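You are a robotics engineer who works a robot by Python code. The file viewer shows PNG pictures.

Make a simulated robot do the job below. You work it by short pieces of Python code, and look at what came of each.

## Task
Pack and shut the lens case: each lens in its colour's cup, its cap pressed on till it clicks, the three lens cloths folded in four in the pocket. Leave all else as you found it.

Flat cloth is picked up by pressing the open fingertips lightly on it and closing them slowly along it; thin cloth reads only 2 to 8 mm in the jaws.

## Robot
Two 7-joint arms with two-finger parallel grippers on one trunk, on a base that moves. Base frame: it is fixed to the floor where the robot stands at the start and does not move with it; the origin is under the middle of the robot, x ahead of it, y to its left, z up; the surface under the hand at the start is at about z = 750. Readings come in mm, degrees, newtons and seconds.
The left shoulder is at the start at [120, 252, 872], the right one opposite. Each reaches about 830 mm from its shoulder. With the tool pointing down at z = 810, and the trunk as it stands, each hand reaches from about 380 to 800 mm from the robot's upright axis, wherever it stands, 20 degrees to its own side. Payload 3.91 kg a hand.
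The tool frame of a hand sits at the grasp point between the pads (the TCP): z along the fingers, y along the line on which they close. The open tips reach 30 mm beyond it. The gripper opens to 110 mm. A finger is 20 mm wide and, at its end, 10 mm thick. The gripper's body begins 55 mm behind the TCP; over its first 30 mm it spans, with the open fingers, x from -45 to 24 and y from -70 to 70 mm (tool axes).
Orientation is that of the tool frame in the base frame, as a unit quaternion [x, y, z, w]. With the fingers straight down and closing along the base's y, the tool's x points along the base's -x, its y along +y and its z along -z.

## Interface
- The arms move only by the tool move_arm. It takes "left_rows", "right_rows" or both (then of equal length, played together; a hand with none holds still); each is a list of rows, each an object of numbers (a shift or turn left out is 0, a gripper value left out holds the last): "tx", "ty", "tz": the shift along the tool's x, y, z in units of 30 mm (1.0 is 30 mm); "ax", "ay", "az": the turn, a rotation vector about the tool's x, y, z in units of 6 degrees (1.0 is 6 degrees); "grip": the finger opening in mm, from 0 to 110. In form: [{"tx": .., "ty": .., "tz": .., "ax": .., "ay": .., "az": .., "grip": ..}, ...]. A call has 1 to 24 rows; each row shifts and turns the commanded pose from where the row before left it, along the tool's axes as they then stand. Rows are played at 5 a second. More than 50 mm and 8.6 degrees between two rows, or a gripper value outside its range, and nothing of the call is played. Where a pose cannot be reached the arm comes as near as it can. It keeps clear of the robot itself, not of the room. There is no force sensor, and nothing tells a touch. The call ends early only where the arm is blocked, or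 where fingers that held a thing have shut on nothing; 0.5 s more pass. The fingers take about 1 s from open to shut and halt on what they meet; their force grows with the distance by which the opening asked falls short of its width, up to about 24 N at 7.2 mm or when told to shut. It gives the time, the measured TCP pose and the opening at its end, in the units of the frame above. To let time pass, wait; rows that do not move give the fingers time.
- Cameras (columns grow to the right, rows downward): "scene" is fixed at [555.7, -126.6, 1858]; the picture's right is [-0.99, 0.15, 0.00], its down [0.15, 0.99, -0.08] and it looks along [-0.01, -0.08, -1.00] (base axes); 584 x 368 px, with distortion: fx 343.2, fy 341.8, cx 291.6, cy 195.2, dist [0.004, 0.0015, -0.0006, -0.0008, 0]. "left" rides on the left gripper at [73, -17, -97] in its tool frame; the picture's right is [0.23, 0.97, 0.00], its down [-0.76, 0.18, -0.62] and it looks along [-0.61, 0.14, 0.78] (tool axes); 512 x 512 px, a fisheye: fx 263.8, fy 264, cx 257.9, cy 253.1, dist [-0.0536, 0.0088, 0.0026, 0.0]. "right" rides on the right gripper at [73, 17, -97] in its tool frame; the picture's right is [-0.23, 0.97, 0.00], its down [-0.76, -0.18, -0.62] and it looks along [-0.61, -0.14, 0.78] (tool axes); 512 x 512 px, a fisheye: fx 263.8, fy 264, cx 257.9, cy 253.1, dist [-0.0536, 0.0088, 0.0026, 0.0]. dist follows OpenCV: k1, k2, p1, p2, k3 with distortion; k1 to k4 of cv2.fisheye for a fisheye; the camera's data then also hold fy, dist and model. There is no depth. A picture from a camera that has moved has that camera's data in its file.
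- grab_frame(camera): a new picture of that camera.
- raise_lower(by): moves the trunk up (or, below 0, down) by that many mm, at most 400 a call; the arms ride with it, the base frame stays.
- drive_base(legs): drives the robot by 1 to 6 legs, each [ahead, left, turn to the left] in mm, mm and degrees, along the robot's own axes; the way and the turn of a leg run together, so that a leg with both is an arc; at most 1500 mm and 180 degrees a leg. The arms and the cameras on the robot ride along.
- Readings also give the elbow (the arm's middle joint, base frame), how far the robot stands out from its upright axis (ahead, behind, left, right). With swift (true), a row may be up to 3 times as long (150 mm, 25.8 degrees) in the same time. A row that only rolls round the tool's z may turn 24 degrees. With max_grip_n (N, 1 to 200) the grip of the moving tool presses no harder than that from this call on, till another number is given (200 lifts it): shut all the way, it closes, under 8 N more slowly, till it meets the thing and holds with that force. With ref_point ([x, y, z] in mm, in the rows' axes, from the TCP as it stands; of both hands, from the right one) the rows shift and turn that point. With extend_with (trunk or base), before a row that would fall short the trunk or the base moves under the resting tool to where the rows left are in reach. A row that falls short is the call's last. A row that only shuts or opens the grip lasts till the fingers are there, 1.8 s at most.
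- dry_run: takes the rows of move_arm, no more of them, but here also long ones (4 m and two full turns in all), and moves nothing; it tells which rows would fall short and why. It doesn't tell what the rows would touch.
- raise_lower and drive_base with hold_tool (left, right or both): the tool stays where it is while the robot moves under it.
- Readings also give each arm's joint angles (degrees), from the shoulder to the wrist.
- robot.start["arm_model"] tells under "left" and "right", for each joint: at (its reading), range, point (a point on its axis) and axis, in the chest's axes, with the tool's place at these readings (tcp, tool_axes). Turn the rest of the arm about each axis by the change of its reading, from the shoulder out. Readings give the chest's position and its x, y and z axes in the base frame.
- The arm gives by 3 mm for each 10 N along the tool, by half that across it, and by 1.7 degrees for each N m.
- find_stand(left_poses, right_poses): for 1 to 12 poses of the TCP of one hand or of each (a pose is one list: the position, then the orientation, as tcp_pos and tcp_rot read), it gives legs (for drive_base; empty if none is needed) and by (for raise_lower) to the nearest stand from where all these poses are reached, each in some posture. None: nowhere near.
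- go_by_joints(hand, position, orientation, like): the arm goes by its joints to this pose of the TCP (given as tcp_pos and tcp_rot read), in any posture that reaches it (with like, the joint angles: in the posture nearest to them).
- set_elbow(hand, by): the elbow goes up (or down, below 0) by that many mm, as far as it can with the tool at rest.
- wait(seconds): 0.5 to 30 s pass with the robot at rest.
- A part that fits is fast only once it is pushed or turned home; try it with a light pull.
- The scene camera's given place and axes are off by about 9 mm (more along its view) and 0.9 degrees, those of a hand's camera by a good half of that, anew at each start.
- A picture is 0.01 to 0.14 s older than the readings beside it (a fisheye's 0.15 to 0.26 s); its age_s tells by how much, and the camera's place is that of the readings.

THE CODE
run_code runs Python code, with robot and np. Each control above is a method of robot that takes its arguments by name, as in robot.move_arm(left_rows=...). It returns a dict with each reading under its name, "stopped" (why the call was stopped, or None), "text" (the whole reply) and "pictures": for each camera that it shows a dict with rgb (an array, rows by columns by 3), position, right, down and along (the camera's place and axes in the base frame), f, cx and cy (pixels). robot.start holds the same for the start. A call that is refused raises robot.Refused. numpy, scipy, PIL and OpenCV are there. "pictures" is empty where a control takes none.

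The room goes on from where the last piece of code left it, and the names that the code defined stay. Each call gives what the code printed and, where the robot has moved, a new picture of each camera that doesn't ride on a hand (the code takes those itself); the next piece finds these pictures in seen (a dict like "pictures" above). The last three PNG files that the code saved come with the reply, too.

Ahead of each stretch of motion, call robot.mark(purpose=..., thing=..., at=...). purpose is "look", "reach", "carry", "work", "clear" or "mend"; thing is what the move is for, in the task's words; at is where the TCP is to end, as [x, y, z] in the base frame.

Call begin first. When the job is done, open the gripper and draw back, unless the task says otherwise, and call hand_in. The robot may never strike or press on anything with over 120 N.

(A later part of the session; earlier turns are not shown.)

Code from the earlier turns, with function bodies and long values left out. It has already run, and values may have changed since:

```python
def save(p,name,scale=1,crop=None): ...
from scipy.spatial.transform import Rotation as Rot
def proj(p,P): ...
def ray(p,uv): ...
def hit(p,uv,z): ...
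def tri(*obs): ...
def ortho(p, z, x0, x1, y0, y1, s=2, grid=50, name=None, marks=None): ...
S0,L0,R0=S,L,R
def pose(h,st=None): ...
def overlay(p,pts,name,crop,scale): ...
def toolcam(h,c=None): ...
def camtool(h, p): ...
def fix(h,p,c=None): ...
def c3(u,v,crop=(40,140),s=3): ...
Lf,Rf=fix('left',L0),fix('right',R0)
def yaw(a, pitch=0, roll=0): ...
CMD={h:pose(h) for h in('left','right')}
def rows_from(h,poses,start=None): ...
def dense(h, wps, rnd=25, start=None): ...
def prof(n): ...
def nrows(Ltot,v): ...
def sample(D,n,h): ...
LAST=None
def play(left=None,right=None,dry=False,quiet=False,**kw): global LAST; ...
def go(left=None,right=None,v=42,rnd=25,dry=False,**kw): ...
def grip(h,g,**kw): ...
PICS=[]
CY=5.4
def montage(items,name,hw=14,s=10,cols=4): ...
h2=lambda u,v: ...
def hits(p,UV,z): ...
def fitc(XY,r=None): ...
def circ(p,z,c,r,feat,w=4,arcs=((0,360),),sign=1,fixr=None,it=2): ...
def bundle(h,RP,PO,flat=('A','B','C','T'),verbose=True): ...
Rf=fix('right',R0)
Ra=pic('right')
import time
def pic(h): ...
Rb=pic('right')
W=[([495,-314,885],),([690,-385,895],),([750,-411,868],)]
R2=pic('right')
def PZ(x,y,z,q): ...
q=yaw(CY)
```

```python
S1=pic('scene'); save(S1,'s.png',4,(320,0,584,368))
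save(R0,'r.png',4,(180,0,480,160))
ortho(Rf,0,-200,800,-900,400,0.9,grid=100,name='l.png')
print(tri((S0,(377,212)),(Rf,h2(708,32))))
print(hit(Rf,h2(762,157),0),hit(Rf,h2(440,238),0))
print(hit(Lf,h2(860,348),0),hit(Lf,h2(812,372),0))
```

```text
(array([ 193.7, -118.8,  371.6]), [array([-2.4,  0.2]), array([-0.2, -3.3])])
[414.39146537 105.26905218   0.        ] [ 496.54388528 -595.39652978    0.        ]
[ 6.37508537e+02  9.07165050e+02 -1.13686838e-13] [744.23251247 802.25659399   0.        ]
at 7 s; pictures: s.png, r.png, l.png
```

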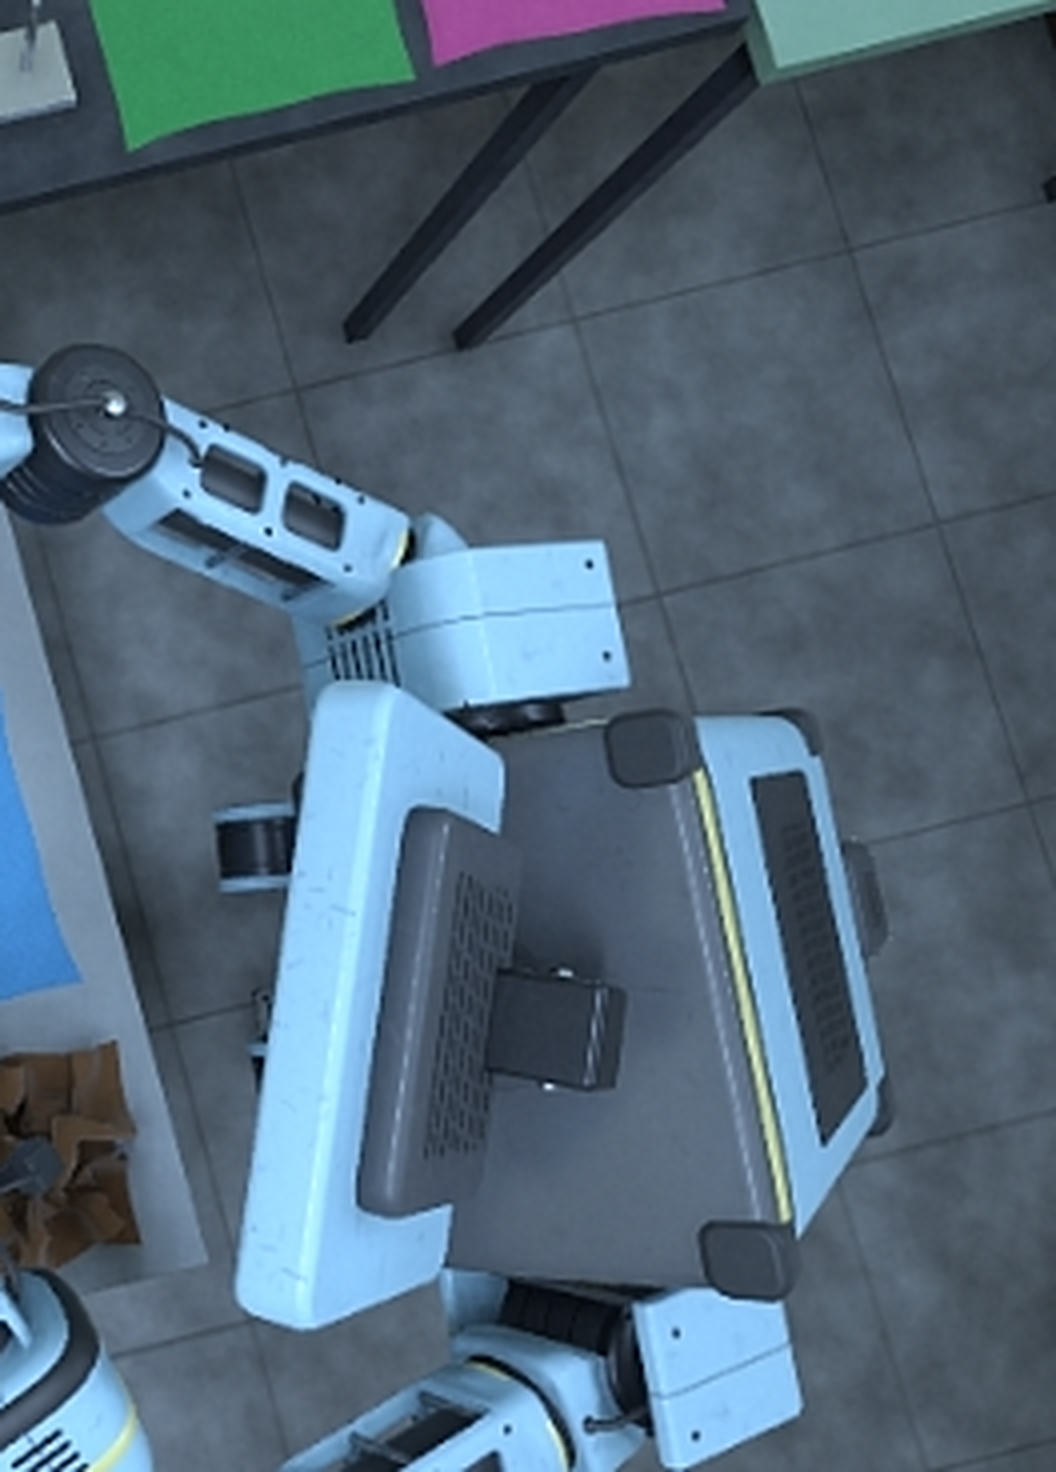

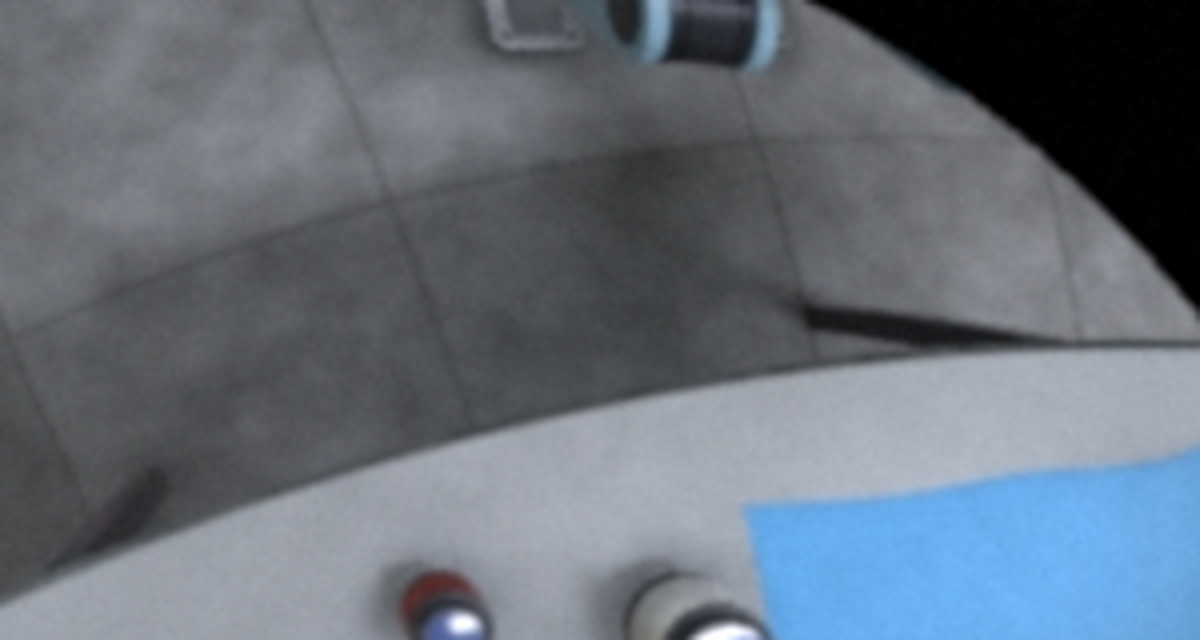

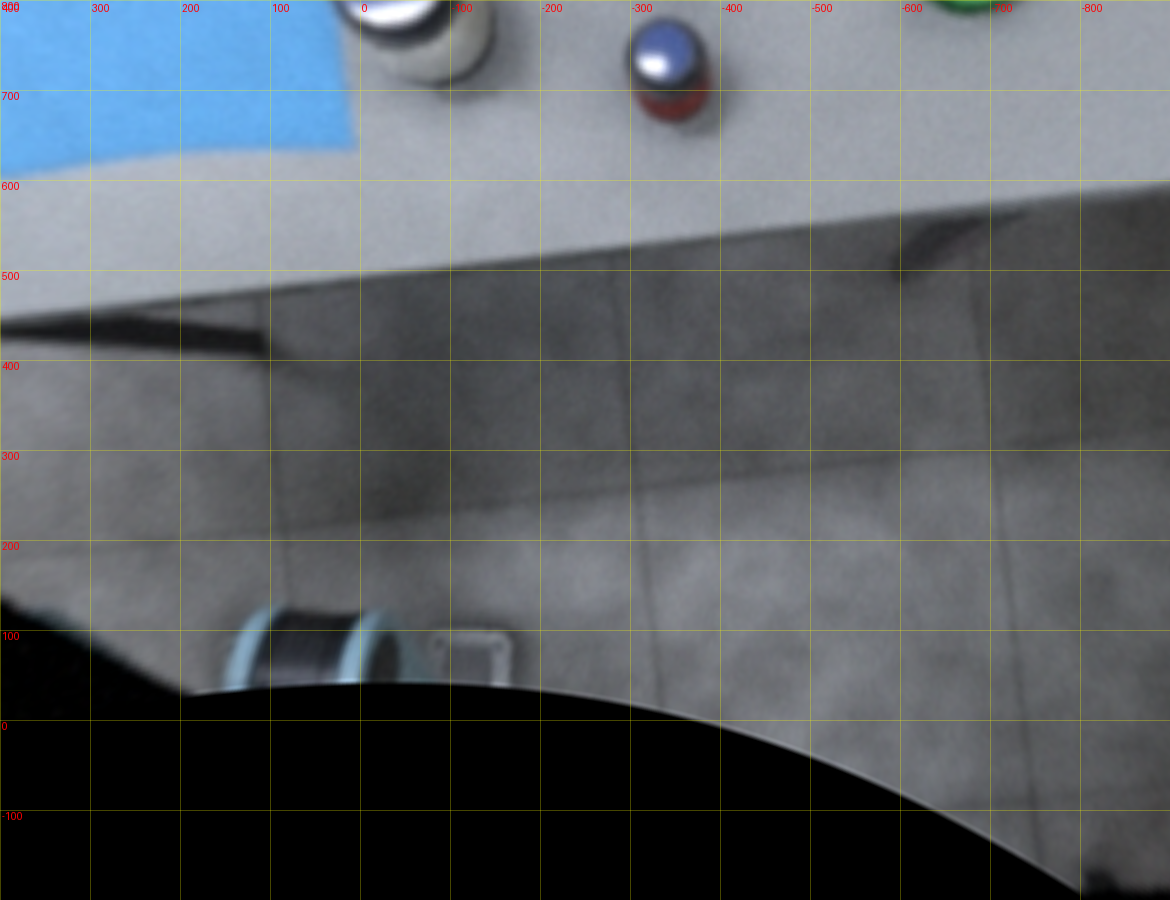

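```python
AM=robot.start['arm_model']
def rotm(a,t):
    K=np.array([[0,-a[2],a[1]],[a[2],0,-a[0]],[-a[1],a[0],0]]); return np.eye(3)+np.sin(t)*K+(1-np.cos(t))*K@K
AMX={h:(np.array(AM[h]['at']),np.array(AM[h]['range']),np.array(AM[h]['point']),np.array(AM[h]['axis'])/np.linalg.norm(AM[h]['axis'],axis=1)[:,None],np.array(AM[h]['tcp']),np.array(AM[h]['tool_axes']).T) for h in AM}
def fk(h,q,chest):
    at,rg,pt,ax,tcp,ta=AMX[h]; Rm=chest[1].copy(); t=chest[0].copy(); pts=[];axs=[]
    for i in range(7):
        pts.append(Rm@pt[i]+t); axs.append(Rm@ax[i])
        Ri=rotm(ax[i],np.radians(q[i]-at[i])); t=t+Rm@(pt[i]-Ri@pt[i]); Rm=Rm@Ri
    return Rm@tcp+t,Rm@ta,np.array(pts),np.array(axs)
def chest_of(r): return np.array(r['chest position'],float),np.array(r['chest axes']).T
def ik(h,P,Q,q0,chest,m=2,it=60):
    q=np.array(q0,float); rg=AMX[h][1]; M=Q.as_matrix()
    for k in range(it):
        p,Rm,pts,axs=fk(h,q,chest)
        e=np.r_[P-p,200*Rot.from_matrix(M@Rm.T).as_rotvec()]
        if np.linalg.norm(e)<.3: break
        J=np.r_[np.cross(axs,p-pts).T,200*axs.T]*np.pi/180
        free=np.ones(7,bool)
        for _ in range(3):
            Jf=J*free; dq=Jf.T@np.linalg.solve(Jf@Jf.T+.05*np.eye(6),e)
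            bad=((q<=rg[:,0]+m+1e-6)&(dq<0))|((q>=rg[:,1]-m-1e-6)&(dq>0))
            if not bad.any(): break
            free&=~bad
        dq*=min(1,12/np.abs(dq).max()); q=np.clip(q+dq,rg[:,0]+m,rg[:,1]-m)
    return q,np.linalg.norm(e)
ch=chest_of(LAST)
print(fk('right',LAST['right_joint angles'],ch)[:2])
def rmap(h,ch,z,Q,seeds,xs,ys):
    print(h,z,'y:',ys[0],'..',ys[-1])
    for x in xs:
        print('%4d '%x+''.join('#' if any(ik(h,np.array([x,y,z]),Q,s,ch)[1]<1 for s in seeds) else '.' for y in ys))
xs=np.arange(800,280,-40); ys=np.arange(400,-660,-50)
for z in (778,870):
    rmap('right',ch,z,yaw(CY),[[22,133,32,110,130,-80,32],[-10,140,70,70,100,-100,10]],xs,ys)
rmap('left',ch,778,yaw(CY),[LAST['left_joint angles']],xs,ys)
```

```text
(array([ 684.58175725, -384.59547196,  891.76449908]), array([[-0.99567549, -0.09278134,  0.00439996],
       [-0.09272989,  0.99564415,  0.00144291],
       [-0.00442307,  0.00100163, -1.00001   ]]))
right 778 y: 400 .. -650
 800 ......................
 760 ......................
 720 ......................
 680 ..............######..
 640 .............########.
 600 ............##########
 560 ............##########
 520 ...........###########
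 480 ...........###########
 440 ...........###########
 400 ...........###########
 360 ...........#...#######
 320 ................######
right 870 y: 400 .. -650
 800 ......................
 760 ......................
 720 ......................
 680 ...............###....
 640 ..............######..
 600 .............########.
 560 ............##########
 520 ...........###########
 480 ...........###########
 440 ...........###########
 400 ...........###########
 360 ...........###########
 320 ...........###########
left 778 y: 400 .. -650
 800 ......................
 760 ......................
 720 ########..............
 680 ##########............
 640 ###########...........
 600 ###########...........
 560 ############..........
 520 ############..........
 480 ############..........
 440 #############.........
 400 #############.........
 360 ##...########.........
 320 #.....######..........
at 7 s; pictures: none, as the robot has not moved
```

```python
def chest_guess(x,y,z,bow): return np.array([x,y,z],float),Rot.from_euler('y',bow,degrees=True).as_matrix()
rng=np.random.default_rng(0)
def allsol(h,P,Q,ch,n=40):
    rg=AMX[h][1]; out=[]
    for i in range(n):
        q,e=ik(h,np.array(P,float),Q,rng.uniform(rg[:,0],rg[:,1]),ch,it=80)
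        if e<1: out.append((q.round(0),fk(h,q,ch)[2][3].round(0)))
    return out
for nm,c_ in(('bowed',chest_guess(105,0,886,42.7)),('up',chest_guess(20,0,1180,10))):
    print(nm)
    for s in allsol('right',[500,-200,800],yaw(CY),c_)[:14]: print(s)
```

```text
bowed
code13:26: RuntimeWarning: divide by zero encountered in scalar divide
  dq*=min(1,12/np.abs(dq).max()); q=np.clip(q+dq,rg[:,0]+m,rg[:,1]-m)
(array([   4.,  144.,   47.,  114.,  -55.,   70., -130.]), array([ 313., -429., 1079.]))
(array([ 129.,   43.,  -63.,  114.,  -83.,  113., -114.]), array([ 383., -458.,  867.]))
(array([  5., 145.,  45., 114., 126., -69.,  49.]), array([ 311., -425., 1084.]))
(array([  4., 145.,  46., 114., 125., -69.,  50.]), array([ 312., -427., 1081.]))
(array([ 168.,   44., -112.,  114.,  -66.,   83., -122.]), array([ 338., -462., 1013.]))
(array([ 129.,   43.,  -63.,  114.,   97., -113.,   66.]), array([ 383., -458.,  867.]))
(array([ 129.,   43.,  -63.,  114.,   97., -113.,   66.]), array([ 383., -458.,  867.]))
(array([  1., 142.,  50., 114., 123., -72.,  52.]), array([ 318., -437., 1068.]))
(array([   5.,  145.,   45.,  114.,  -54.,   69., -131.]), array([ 311., -425., 1084.]))
(array([ -52.,  137.,  117.,  114.,   97., -113.,   66.]), array([ 383., -458.,  867.]))
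(array([-23., 134.,  82., 114., 109., -92.,  61.]), array([ 352., -470.,  971.]))
(array([  5., 145.,  45., 114., 126., -69.,  49.]), array([ 311., -425., 1084.]))
(array([ 144.,   46.,  -82.,  114.,  103., -101.,   64.]), array([ 367., -471.,  924.]))
up
(array([ 110.,   22., -142.,   89.,  -75.,   43., -130.]), array([ 354., -361., 1209.]))
(array([ 37., -21.,  15.,  89., 153., 110., 160.]), array([ 208., -140.,  910.]))
(array([ 104.,   28., -130.,   89.,   95.,  -52.,   52.]), array([ 344., -389., 1178.]))
(array([  82.,   36.,  -95.,   89., -105.,   74., -130.]), array([ 310., -425., 1083.]))
(array([  87.,   36., -103.,   89.,   79.,  -69.,   51.]), array([ 318., -422., 1105.]))
(array([ 110.,   23., -141.,   89.,  -76.,   44., -130.]), array([ 353., -365., 1206.]))
(array([  39.,   12.,  -23.,   89.,   22., -111.,   18.]), array([ 224., -309.,  904.]))
(array([  36.,  -14.,    7.,   89.,  -17., -113.,  -12.]), array([ 207., -174.,  898.]))
(array([ 103.,   29., -129.,   89.,   94.,  -53.,   52.]), array([ 343., -391., 1175.]))
(array([ 37., -21.,  14.,  89., 154., 110., 161.]), array([ 208., -142.,  909.]))
(array([ 37., -21.,  15.,  89., 153., 110., 161.]), array([ 208., -141.,  910.]))
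(array([  39.,   10.,  -21.,   89.,   20., -112.,   16.]), array([ 222., -301.,  901.]))
(array([  99.,   31., -123.,   89.,   90.,  -57.,   52.]), array([ 337., -403., 1157.]))
(array([  42.,   16.,  -29.,   89.,   29., -109.,   24.]), array([ 231., -332.,  915.]))
at 7 s; pictures: none, as the robot has not moved
```

```python
import warnings; warnings.filterwarnings('ignore')
xs=np.arange(760,120,-40); ys=np.arange(400,-660,-50)
cu=chest_guess(20,0,1180,10)
for z in (778,900):
    rmap('right',cu,z,yaw(CY),[[87,36,-103,89,79,-69,51]],xs,ys)
q=yaw(CY)
for x in (600,640,680,720):
    print(x,robot.find_stand(right_poses=[PZ(x,-252,780,q),PZ(x,-252,900,q),PZ(x-380,-252,780,q)])['text'].replace('\n',' '))
```

```text
right 778 y: 400 .. -650
 760 ......................
 720 ......................
 680 ......................
 640 ...........#####......
 600 .........#########....
 560 .......#############..
 520 ......###############.
 480 ......################
 440 .....#################
 400 .....#################
 360 .....#################
 320 ....##################
 280 ....##################
 240 ....##################
 200 ....#########.########
 160 .....######.....######
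right 900 y: 400 .. -650
 760 ......................
 720 ......................
 680 ......................
 640 .........#########....
 600 .......#############..
 560 ......###############.
 520 ......################
 480 .....#################
 440 .....#################
 400 .....#################
 360 ....##################
 320 ....##################
 280 ....########...#######
 240 .....######......#####
 200 .....#####.......#####
 160 .....####.........####
600 legs: [[0.0, 75.0, 0.0], [0.0, 0.0, 30.0]] by: -100.0
640 legs: [[75.0, 225.0, 0.0], [0.0, 0.0, 15.0]] by: 0.0
680 legs: [[75.0, 150.0, 0.0], [0.0, 0.0, 30.0]] by: 0.0
720 legs: [[75.0, 150.0, 0.0], [0.0, 0.0, 30.0]] by: 0.0
at 7 s; pictures: scene
```

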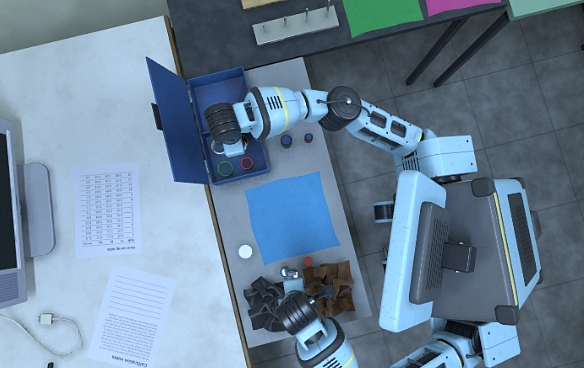

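```python
_play=play
def play(left=None,right=None,dry=False,quiet=False,check=True,**kw):
    PS={h:p for h,p in(('left',left),('right',right)) if p}
    if dry: return _play(left,right,dry=True)
    if check:
        n=max(len(p) for p in PS.values()); args={}
        for h,p in PS.items():
            p=list(p)+[p[-1]]*(n-len(p))
            if n>24: p=[p[int(round(i))] for i in np.linspace(0,n-1,24)]
            args[h+'_rows']=rows_from(h,[(a,b,None) for a,b,_ in p])
        t=robot.dry_run(**args)['text']
        if 'short' in t or 'every row' not in t: raise RuntimeError('DRY: '+t)
    r=_play(left,right,quiet=quiet,**kw)
    if 'out of reach' in r['text']:
        for h in PS: CMD[h]=pose(h,r)
        raise RuntimeError(r['text'])
    return r
def sync(r,hands=('left','right')):
    global LAST
    LAST=r
    for h in hands: CMD[h]=pose(h,r)
robot.mark(purpose='carry',thing='white lens',at=[752,-411,803])
r=robot.drive_base(legs=[[150,-75,0]],hold_tool='right'); print(r['text']); sync(r)
R3=pic('right'); save(R3,'r.png',2); ortho(R3,768,600,830,-560,-260,4,grid=20,name='l.png')
```

```text
t: 10.9
left_tcp_pos: [724.2, -15.2, 906.2]
left_tcp_rot: [0.002, 1.0, 0.001, -0.003]
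left_grip_width: 110.0
left_joint angles: [157.3, 15.1, -87.4, 74.8, -68.6, 104.7, -117.1]
left_elbow: [566.9, 234.0, 1008.8]
right_tcp_pos: [682.2, -384.3, 892.5]
right_tcp_rot: [-0.046, 0.999, 0.0, 0.0]
right_grip_width: 40.9
right_joint angles: [-25.9, 127.0, 97.9, 97.2, 106.9, -112.6, 43.2]
right_elbow: [475.1, -575.0, 956.1]
trunk travel left (down, up): [-137.0, 378.0]
robot x, y, heading: [148.6, -77.1, 0.0]
stands out: [630.0, 320.0, 380.0, 570.0]
chest position: [253.2, -75.2, 884.4]
chest axes: [[0.734, -0.0001, -0.6792], [0.0, 1.0, -0.0001], [0.6792, 0.0001, 0.734]]
at 11 s; pictures: scene, r.png, l.png
```

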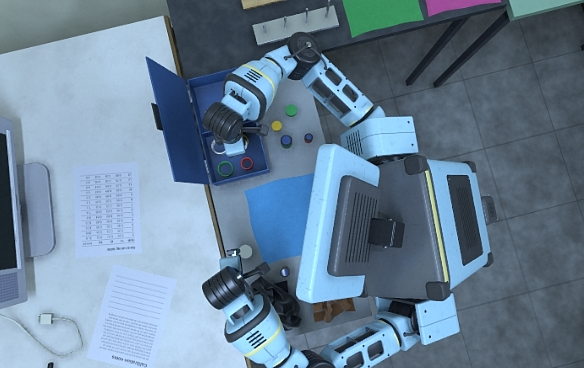

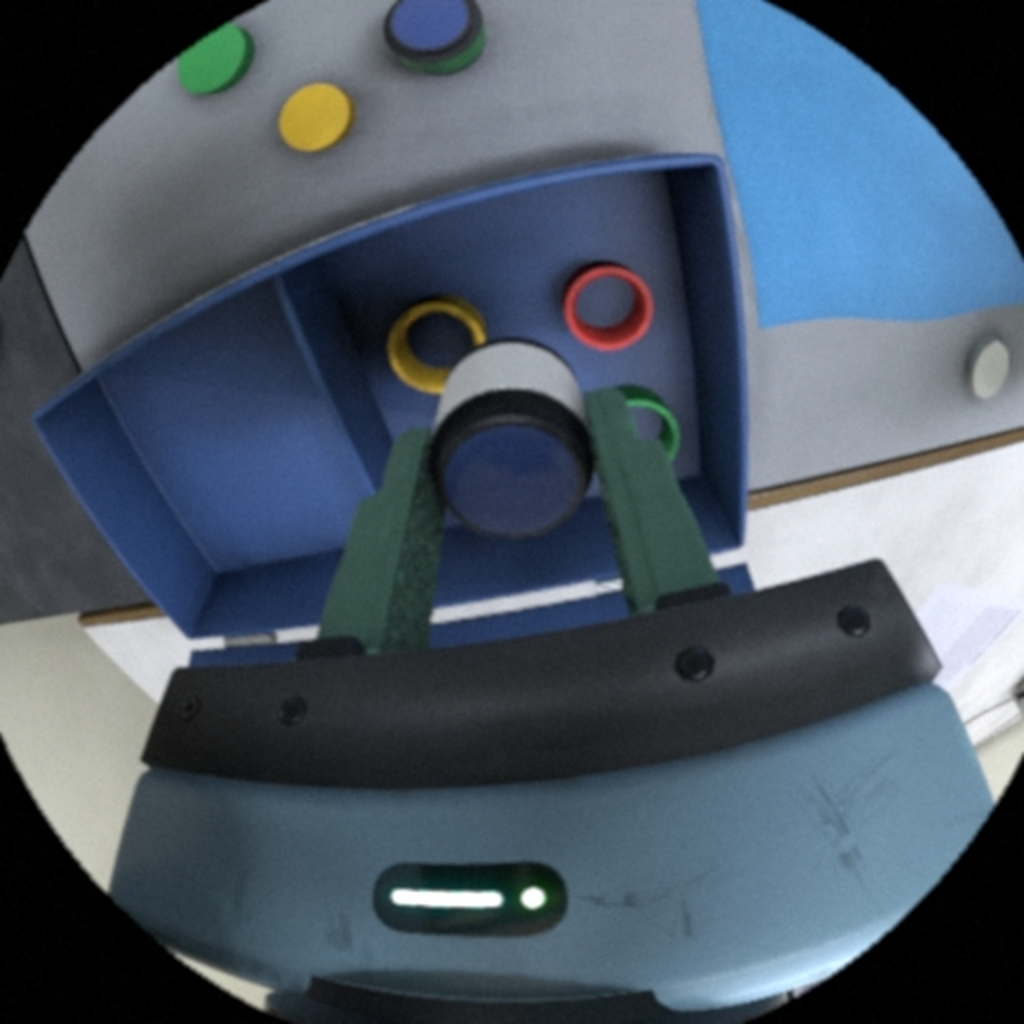

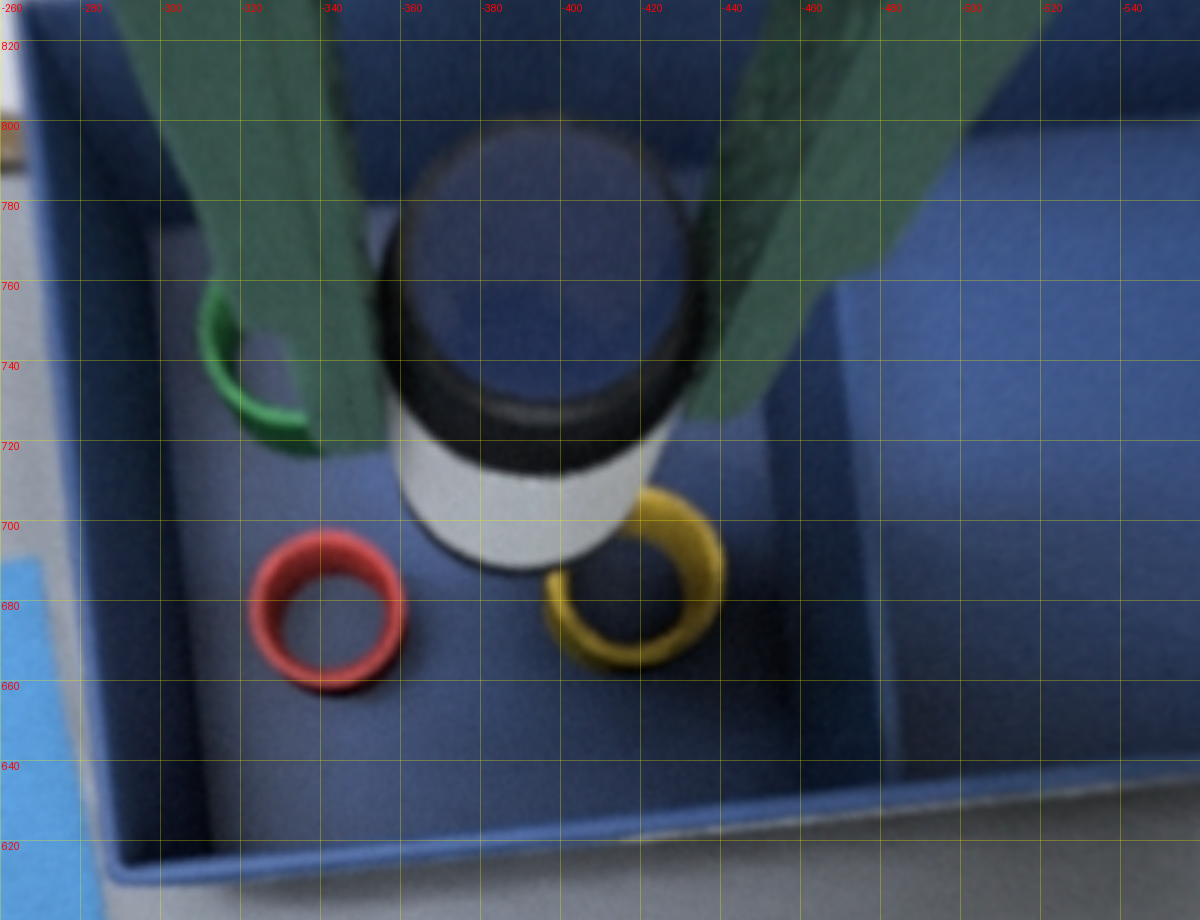

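```python
go(right=[([755,-412.5,862],yaw(CY))],v=30)
R4=pic('right'); save(R4,'r.png',2); ortho(R4,768,660,830,-520,-300,5,grid=20,name='l.png')
```

```text
right t=12.0 [ 755.8 -412.1  861.9] err [ 0.8  0.4 -0.1] [-0.1  0.1  0.1] grip 40.9 J [-19.5, 132.8, 78.5, 80.7, 106.9, -102.0, 27.8]
at 12 s; pictures: scene, r.png, l.png
```

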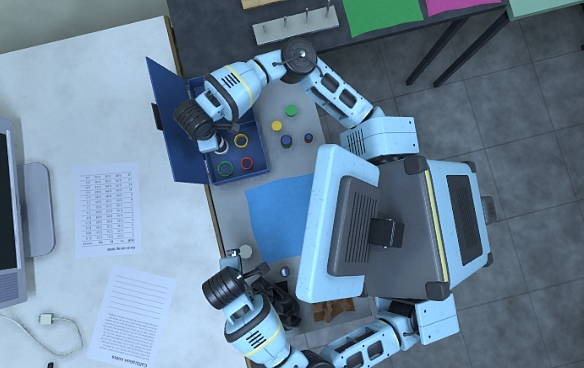

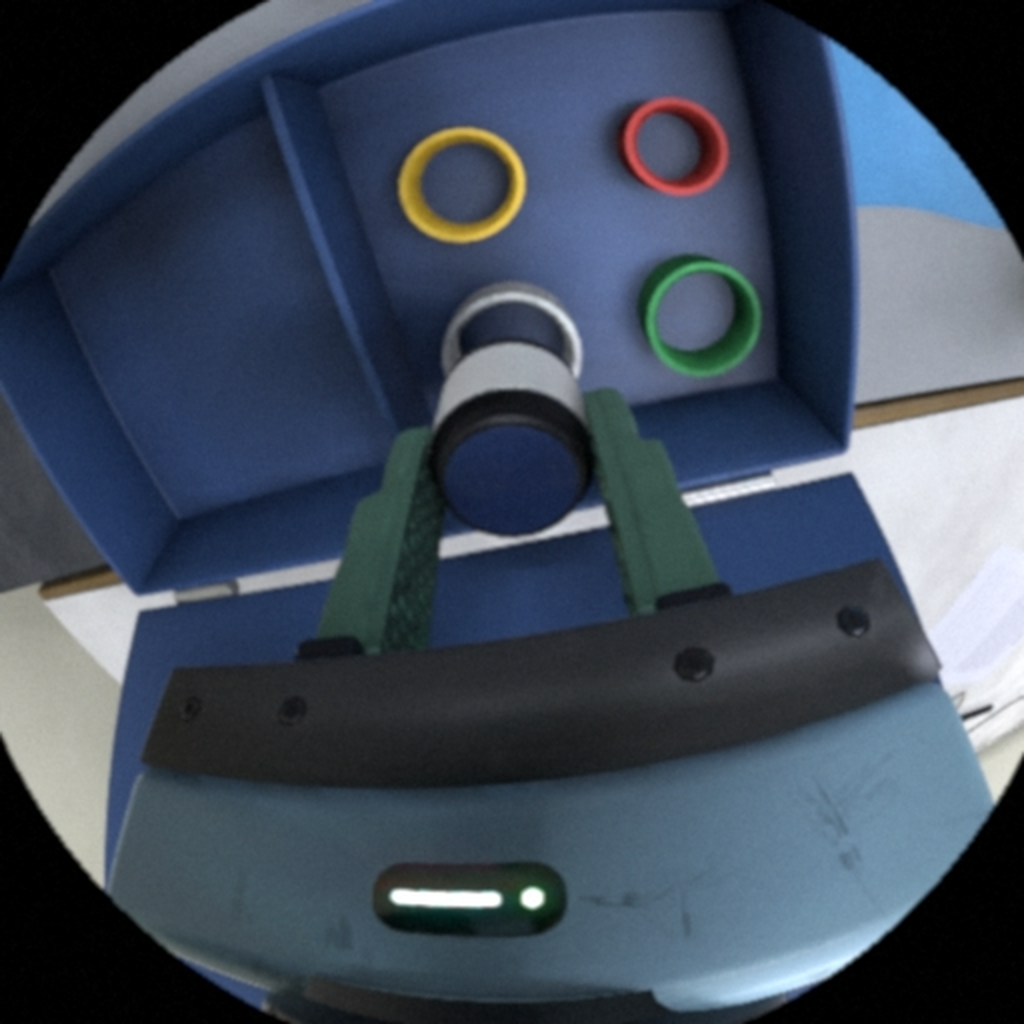

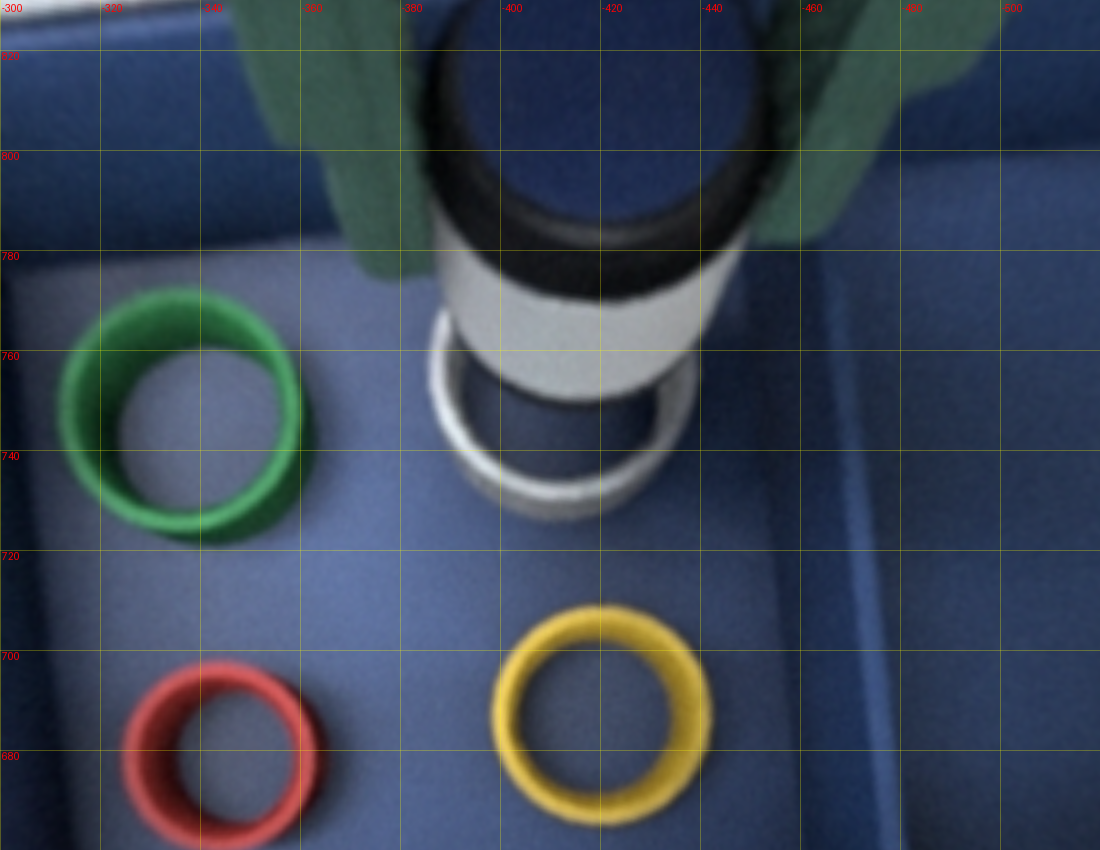

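```python
print('white outer',circ(R4,768,[756.5,-412.5],27,'white',w=2,arcs=((70,125),(235,280)))[::2])
print('white inner',circ(R4,768,[756.5,-412.5],23,'white',w=2,arcs=((140,215),),sign=-1)[::2])
print('yellow',circ(R4,768,[687,-420],22,'yellow',w=2)[::2],circ(R3,768,[687,-419],22,'yellow',w=2,arcs=((-90,-10),))[::2])
print('red',circ(R4,768,[678,-344],19.5,'red',w=2)[::2],circ(R3,768,[678,-342],19.5,'red',w=2)[::2])
print('green',circ(R4,768,[748,-336],24.5,'green',w=2,arcs=((-50,150),))[::2])
print('yfloor',circ(R4,750,hit(R4,proj(R4,[687,-419.5,768]),750),17.5,'yellow',w=2,sign=-1)[::2])
print('gfloor',circ(R4,750,hit(R4,proj(R4,[743,-341,768]),750),19.5,'green',w=2,sign=-1,arcs=((-50,140),))[::2])
print('lens glass',circ(R4,R4['P'][2]-11.5,R4['P'],16.3,'blue')[::2],R4['P'])
print('lens base',circ(R4,R4['P'][2]-54,R4['P'],21,'white',w=2,arcs=((130,230),))[::2])
```

```text
white outer (array([ 756.66, -412.74,   26.92]), np.float64(1.0))
white inner (array([ 755.97, -412.28,   22.7 ]), np.float64(1.0))
yellow (array([ 686.93, -420.35,   21.77]), np.float64(1.0)) (array([ 686.4 , -419.59,   21.6 ]), np.float64(1.0))
red (array([ 678.42, -343.89,   19.28]), np.float64(1.0)) (array([ 677.56, -341.83,   19.62]), np.float64(1.0))
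green (array([ 748.06, -335.82,   24.22]), np.float64(1.0))
yfloor (array([ 687.05, -420.48,   17.19]), np.float64(0.99))
gfloor (array([ 747.84, -336.16,   20.47]), np.float64(0.79))
lens glass (array([ 755.43, -412.47,   16.27]), np.float64(0.97)) [ 754.26289924 -411.70189907  862.60544834]
lens base (array([ 756.71, -412.69,   21.75]), np.float64(1.0))
at 12 s; pictures: none, as the robot has not moved
```

```python
go(right=[([755.6,-412.7,803.5],)],v=14)
Ra=pic('right'); save(Ra,'l.png',3,(100,100,412,350))
print('lens glass',circ(Ra,Ra['P'][2]-11.5,Ra['P'],16.3,'blue')[::2],Ra['P'])
```

```text
right t=13.5 [ 755.7 -412.3  805.3] err [0.1 0.4 1.8] [-0.2 -0.1  0.1] grip 40.9 J [-23.3, 130.3, 75.6, 85.8, 104.7, -95.2, 29.4]
lens glass (array([ 755.66, -412.84,   16.45]), np.float64(1.0)) [ 754.28820155 -412.06877481  805.97312318]
at 14 s; pictures: scene, l.png
```

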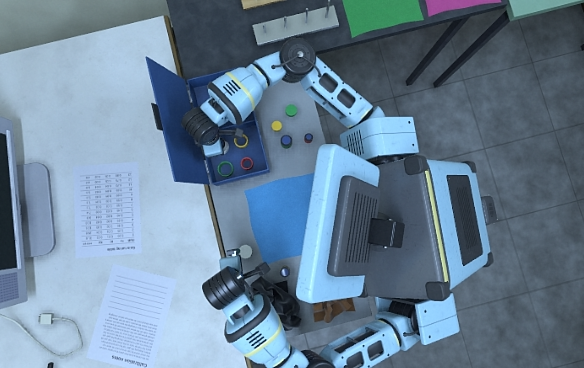

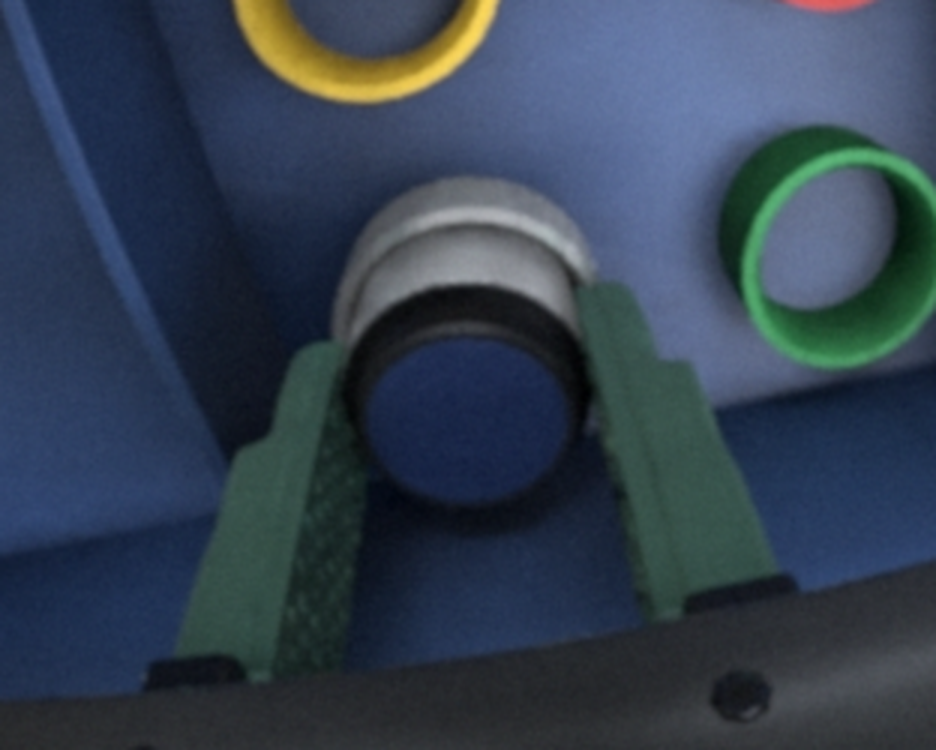

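```python
robot.mark(purpose='clear',thing='white lens',at=[600,-420,940])
grip('right',54)
go(right=[([752,-412.7,880],),([600,-420,945],)])
Ra=pic('right'); save(Ra,'r.png',2)
ch=chest_of(LAST); q0=np.array(LAST['right_joint angles'])
for s,el in allsol('right',[541,-395,930],yaw(CY),ch,60):
    if s[1]<90 and s[4]>0:
        path=np.array([fk('right',q0+(s-q0)*t,ch)[0] for t in np.linspace(0,1,11)])
        print(s,el,path.min(0).round(),path.max(0).round())
```

```text
right t=14.1 [ 755.2 -412.4  803. ] err [-0.4  0.3 -0.5] [-0.3 -0.1  0.1] grip 53.9 J [-23.4, 130.2, 75.5, 86.1, 104.5, -95.0, 29.5]
right t=16.1 [ 599.3 -420.5  944.5] err [-0.7 -0.5 -0.5] [ 0.1 -0.2  0.1] grip 53.9 J [16.0, 120.7, 57.9, 106.1, 125.0, -105.4, 37.3]
at 16 s; pictures: scene, r.png
```

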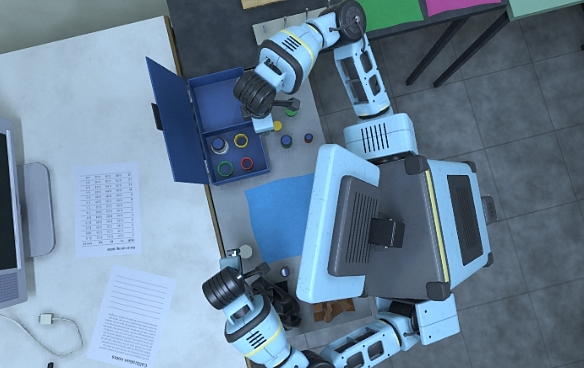

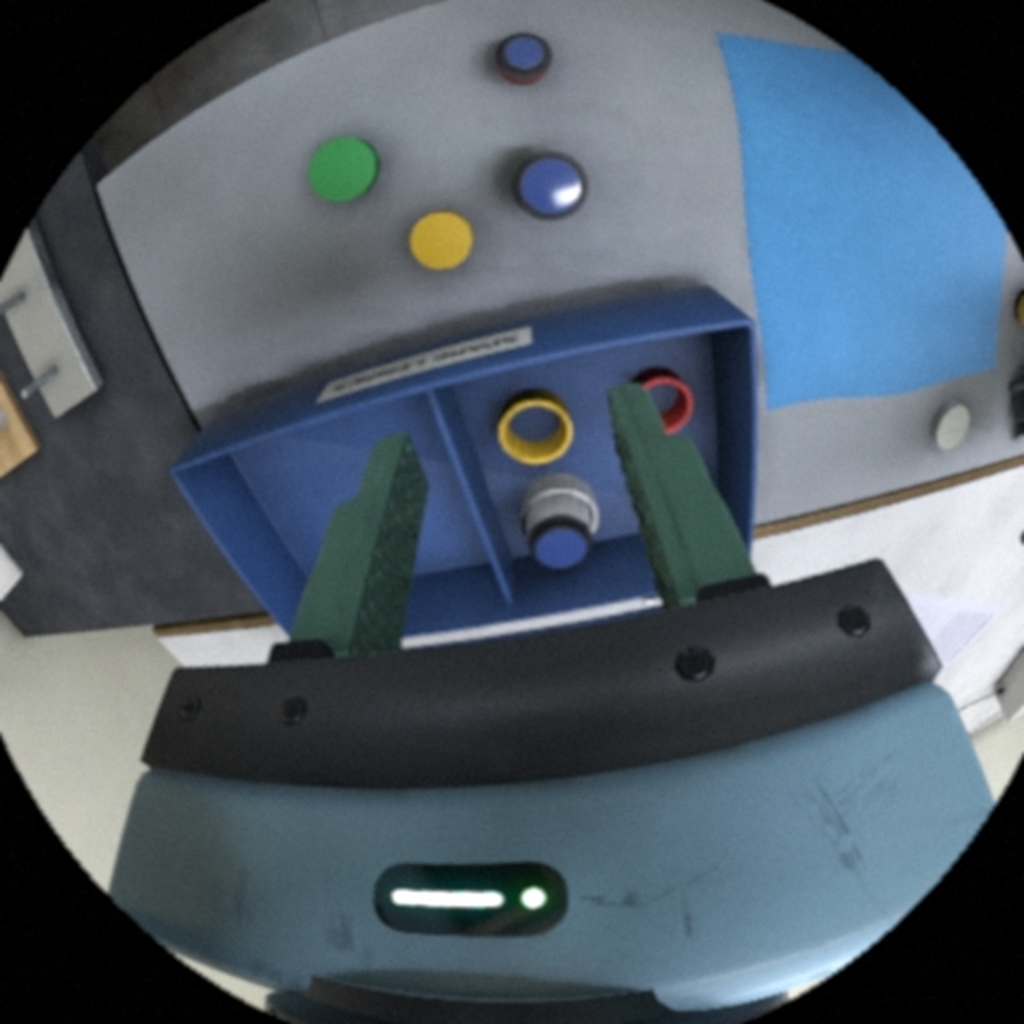

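```python
robot.mark(purpose='reach',thing='green lens',at=[541,-395,800])
r=robot.raise_lower(by=280); print(r['text']); sync(r)
```

```text
t: 20.1
left_tcp_pos: [725.0, -15.3, 1184.5]
left_tcp_rot: [0.002, 1.0, 0.0, -0.004]
left_grip_width: 110.0
left_joint angles: [132.8, 6.9, -78.3, 54.7, -82.7, 111.4, -129.1]
left_elbow: [523.9, 187.0, 1259.9]
right_tcp_pos: [600.9, -420.6, 1223.7]
right_tcp_rot: [-0.049, 0.999, 0.001, -0.002]
right_grip_width: 53.9
right_joint angles: [2.9, 135.1, 38.1, 93.9, 131.7, -93.6, 23.4]
right_elbow: [323.0, -548.9, 1375.1]
trunk travel left (down, up): [-417.0, 98.0]
robot x, y, heading: [148.7, -77.2, 0.0]
stands out: [630.0, 280.0, 340.0, 550.0]
chest position: [189.3, -75.5, 1162.1]
chest axes: [[0.9052, 0.0, -0.425], [0.0, 1.0, 0.0], [0.425, 0.0, 0.9052]]
at 20 s; pictures: scene
```

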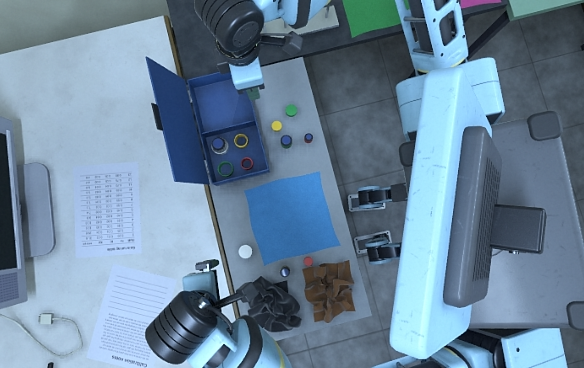

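```python
S2=pic('scene')
ch=chest_of(LAST)
KR={'cupW':(756,-412,810),'cupWh':(756,-412,890),'pock':(730,-555,890),'pockl':(730,-555,790),'wcap':(712,-65,778),'rcap':(525,-5,778),'ylens':(600,12,795),'rlens':(469,-395,790),'A':(447,-287,775),'Ah':(447,-287,950),'far':(700,-270,775),'mid':(420,-100,775),'midh':(450,-100,1000),'lid':(800,-480,1000)}
KL={'B':(414,-38,775),'C':(664,-9,775),'Bh':(430,-38,980),'d':(725,180,775),'b':(405,170,775),'x':(560,-170,775),'x2':(680,-150,775)}
sR=[110,36,-100,89,79,-69,51]; sL=[110,30,-100,89,-75,75,-125]
for bx,by in((150,-75),(180,-120),(190,-150),(210,-130)):
    c_=(ch[0]+[bx-149,by+77,0],ch[1])
    print(bx,by,'R fail',[k for k,P in KR.items() if ik('right',np.array(P,float),yaw(CY),sR,c_,m=4)[1]>1],'L fail',[k for k,P in KL.items() if ik('left',np.array(P,float),yaw(CY),sL,c_,m=4)[1]>1])
c_=(ch[0]+[190-149,-130+77,0],ch[1])
for k,P in KR.items(): print(k,ik('right',np.array(P,float),yaw(CY),sR,c_,m=4)[0].round())
for k,P in KL.items(): print(k,ik('left',np.array(P,float),yaw(CY),sL,c_,m=4)[0].round())
ortho(S2,750,330,800,-320,260,2.2,name='s.png')
```

```text
150 -75 R fail ['Ah'] L fail ['b']
180 -120 R fail ['Ah'] L fail ['Bh', 'b']
190 -150 R fail ['Ah'] L fail ['Bh', 'b']
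210 -130 R fail ['rlens', 'Ah'] L fail ['Bh', 'b']
cupW [ 106.   41. -102.   79.   86.  -71.   35.]
cupWh [ 113.   44. -100.   85.   90.  -79.   36.]
pock [ 114.   59. -101.   84.   91.  -78.   19.]
pockl [ 104.   55. -103.   76.   89.  -66.   17.]
wcap [  99.   -5. -101.   57.   82.  -74.   60.]
rcap [  96.   -8. -105.   88.   71.  -78.   96.]
ylens [  99.  -12. -102.   72.   78.  -77.   81.]
rlens [  99.   66. -115.  139.   54.  -71.   76.]
A [  95.   41. -115.  137.   51.  -78.   98.]
Ah [112.  40. -91. 140.  94. -92.  95.]
far [ 102.   28. -104.   88.   79.  -70.   58.]
mid [  92.    4. -110.  119.   60.  -84.  115.]
midh [122.   5. -87. 125.  97. -89. 115.]
lid [123.  43. -97.  69.  96. -91.  20.]
B [  99.   22. -121.  136. -127.   77.  -53.]
C [ 107.   26. -113.   96. -100.   65. -102.]
Bh [131.  23. -99. 140. -78.  79. -60.]
d [ 106.   45. -109.   84.  -95.   64. -133.]
b [  95.   74. -121.  140. -131.   65.  -98.]
x [ 106.    3. -113.   97. -103.   68.  -76.]
x2 [ 105.    3. -111.   75.  -95.   67. -100.]
at 20 s; pictures: s.png
```

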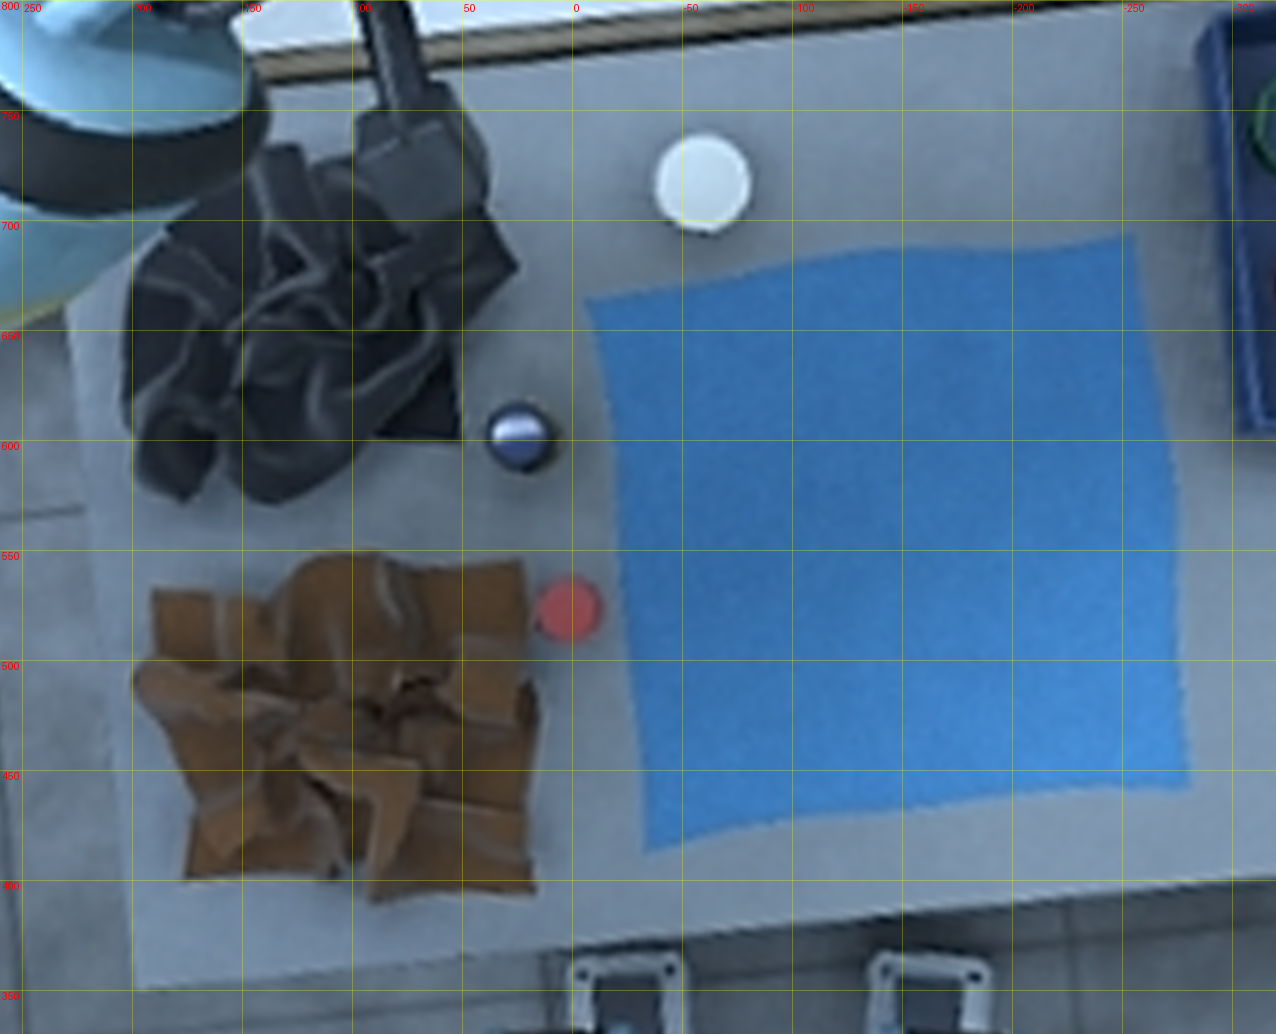

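```python
q0=np.array(LAST['right_joint angles'])
s,e=ik('right',np.array([541,-395,875.]),yaw(CY),sR,ch,m=4); print(s.round(),e)
for t in np.linspace(0,1,11):
    f=fk('right',q0+(s-q0)*t,ch); print(f[0].round(),f[1][:,2].round(2),f[2][3].round())
```

```text
[ 113.   69. -105.  125.   80.  -77.   51.] 0.0019623394505361488
[ 601. -420. 1223.] [-0.  0. -1.] [ 323. -549. 1375.]
[ 578. -502. 1207.] [ 0.03 -0.03 -1.  ] [ 276. -580. 1361.]
[ 550. -564. 1173.] [ 0.04 -0.02 -1.  ] [ 238. -607. 1334.]
[ 525. -601. 1124.] [ 0.04  0.01 -1.  ] [ 211. -629. 1297.]
[ 510. -612. 1068.] [ 0.02  0.06 -1.  ] [ 198. -646. 1255.]
[ 507. -599. 1011.] [ 0.01  0.11 -0.99] [ 199. -656. 1212.]
[ 512. -566.  962.] [-0.02  0.14 -0.99] [ 215. -661. 1175.]
[ 523. -521.  924.] [-0.03  0.15 -0.99] [ 243. -660. 1146.]
[ 532. -472.  899.] [-0.04  0.13 -0.99] [ 278. -653. 1130.]
[ 539. -428.  883.] [-0.03  0.08 -1.  ] [ 316. -642. 1128.]
[ 541. -395.  875.] [ 0.  0. -1.] [ 353. -628. 1141.]
at 20 s; pictures: none, as the robot has not moved
```

```python
try:
    r=robot.go_by_joints(hand='right',position=[541,-395,870],orientation=[float(a) for a in yaw(CY).as_quat()],like=[113,69,-105,125,80,-77,51])
    print(r['text']); sync(r,('right',)); CMD['right']=(np.array([541,-395,870.]),yaw(CY))
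    R5=pic('right'); save(R5,'r.png',2); ortho(R5,785,430,650,-560,-300,4,grid=20,name='l.png')
except robot.Refused as e: print('refused',e)
```

```text
t: 25.2
left_tcp_pos: [724.5, -15.3, 1186.2]
left_tcp_rot: [0.002, 1.0, 0.0, -0.003]
left_grip_width: 110.0
left_joint angles: [132.8, 6.9, -78.3, 54.8, -82.7, 111.4, -129.1]
left_elbow: [523.0, 187.0, 1262.0]
right_tcp_pos: [540.9, -394.9, 869.8]
right_tcp_rot: [-0.047, 0.999, 0.0, 0.001]
right_grip_width: 53.9
right_joint angles: [108.5, 69.1, -100.6, 124.2, 78.4, -77.5, 51.2]
right_elbow: [350.9, -628.0, 1131.9]
trunk travel left (down, up): [-417.0, 98.0]
robot x, y, heading: [148.7, -77.2, 0.0]
stands out: [630.0, 280.0, 340.0, 620.0]
chest position: [188.9, -75.3, 1162.7]
chest axes: [[0.9058, 0.0, -0.4236], [0.0, 1.0, 0.0], [0.4236, 0.0, 0.9058]]
at 25 s; pictures: scene, r.png, l.png
```

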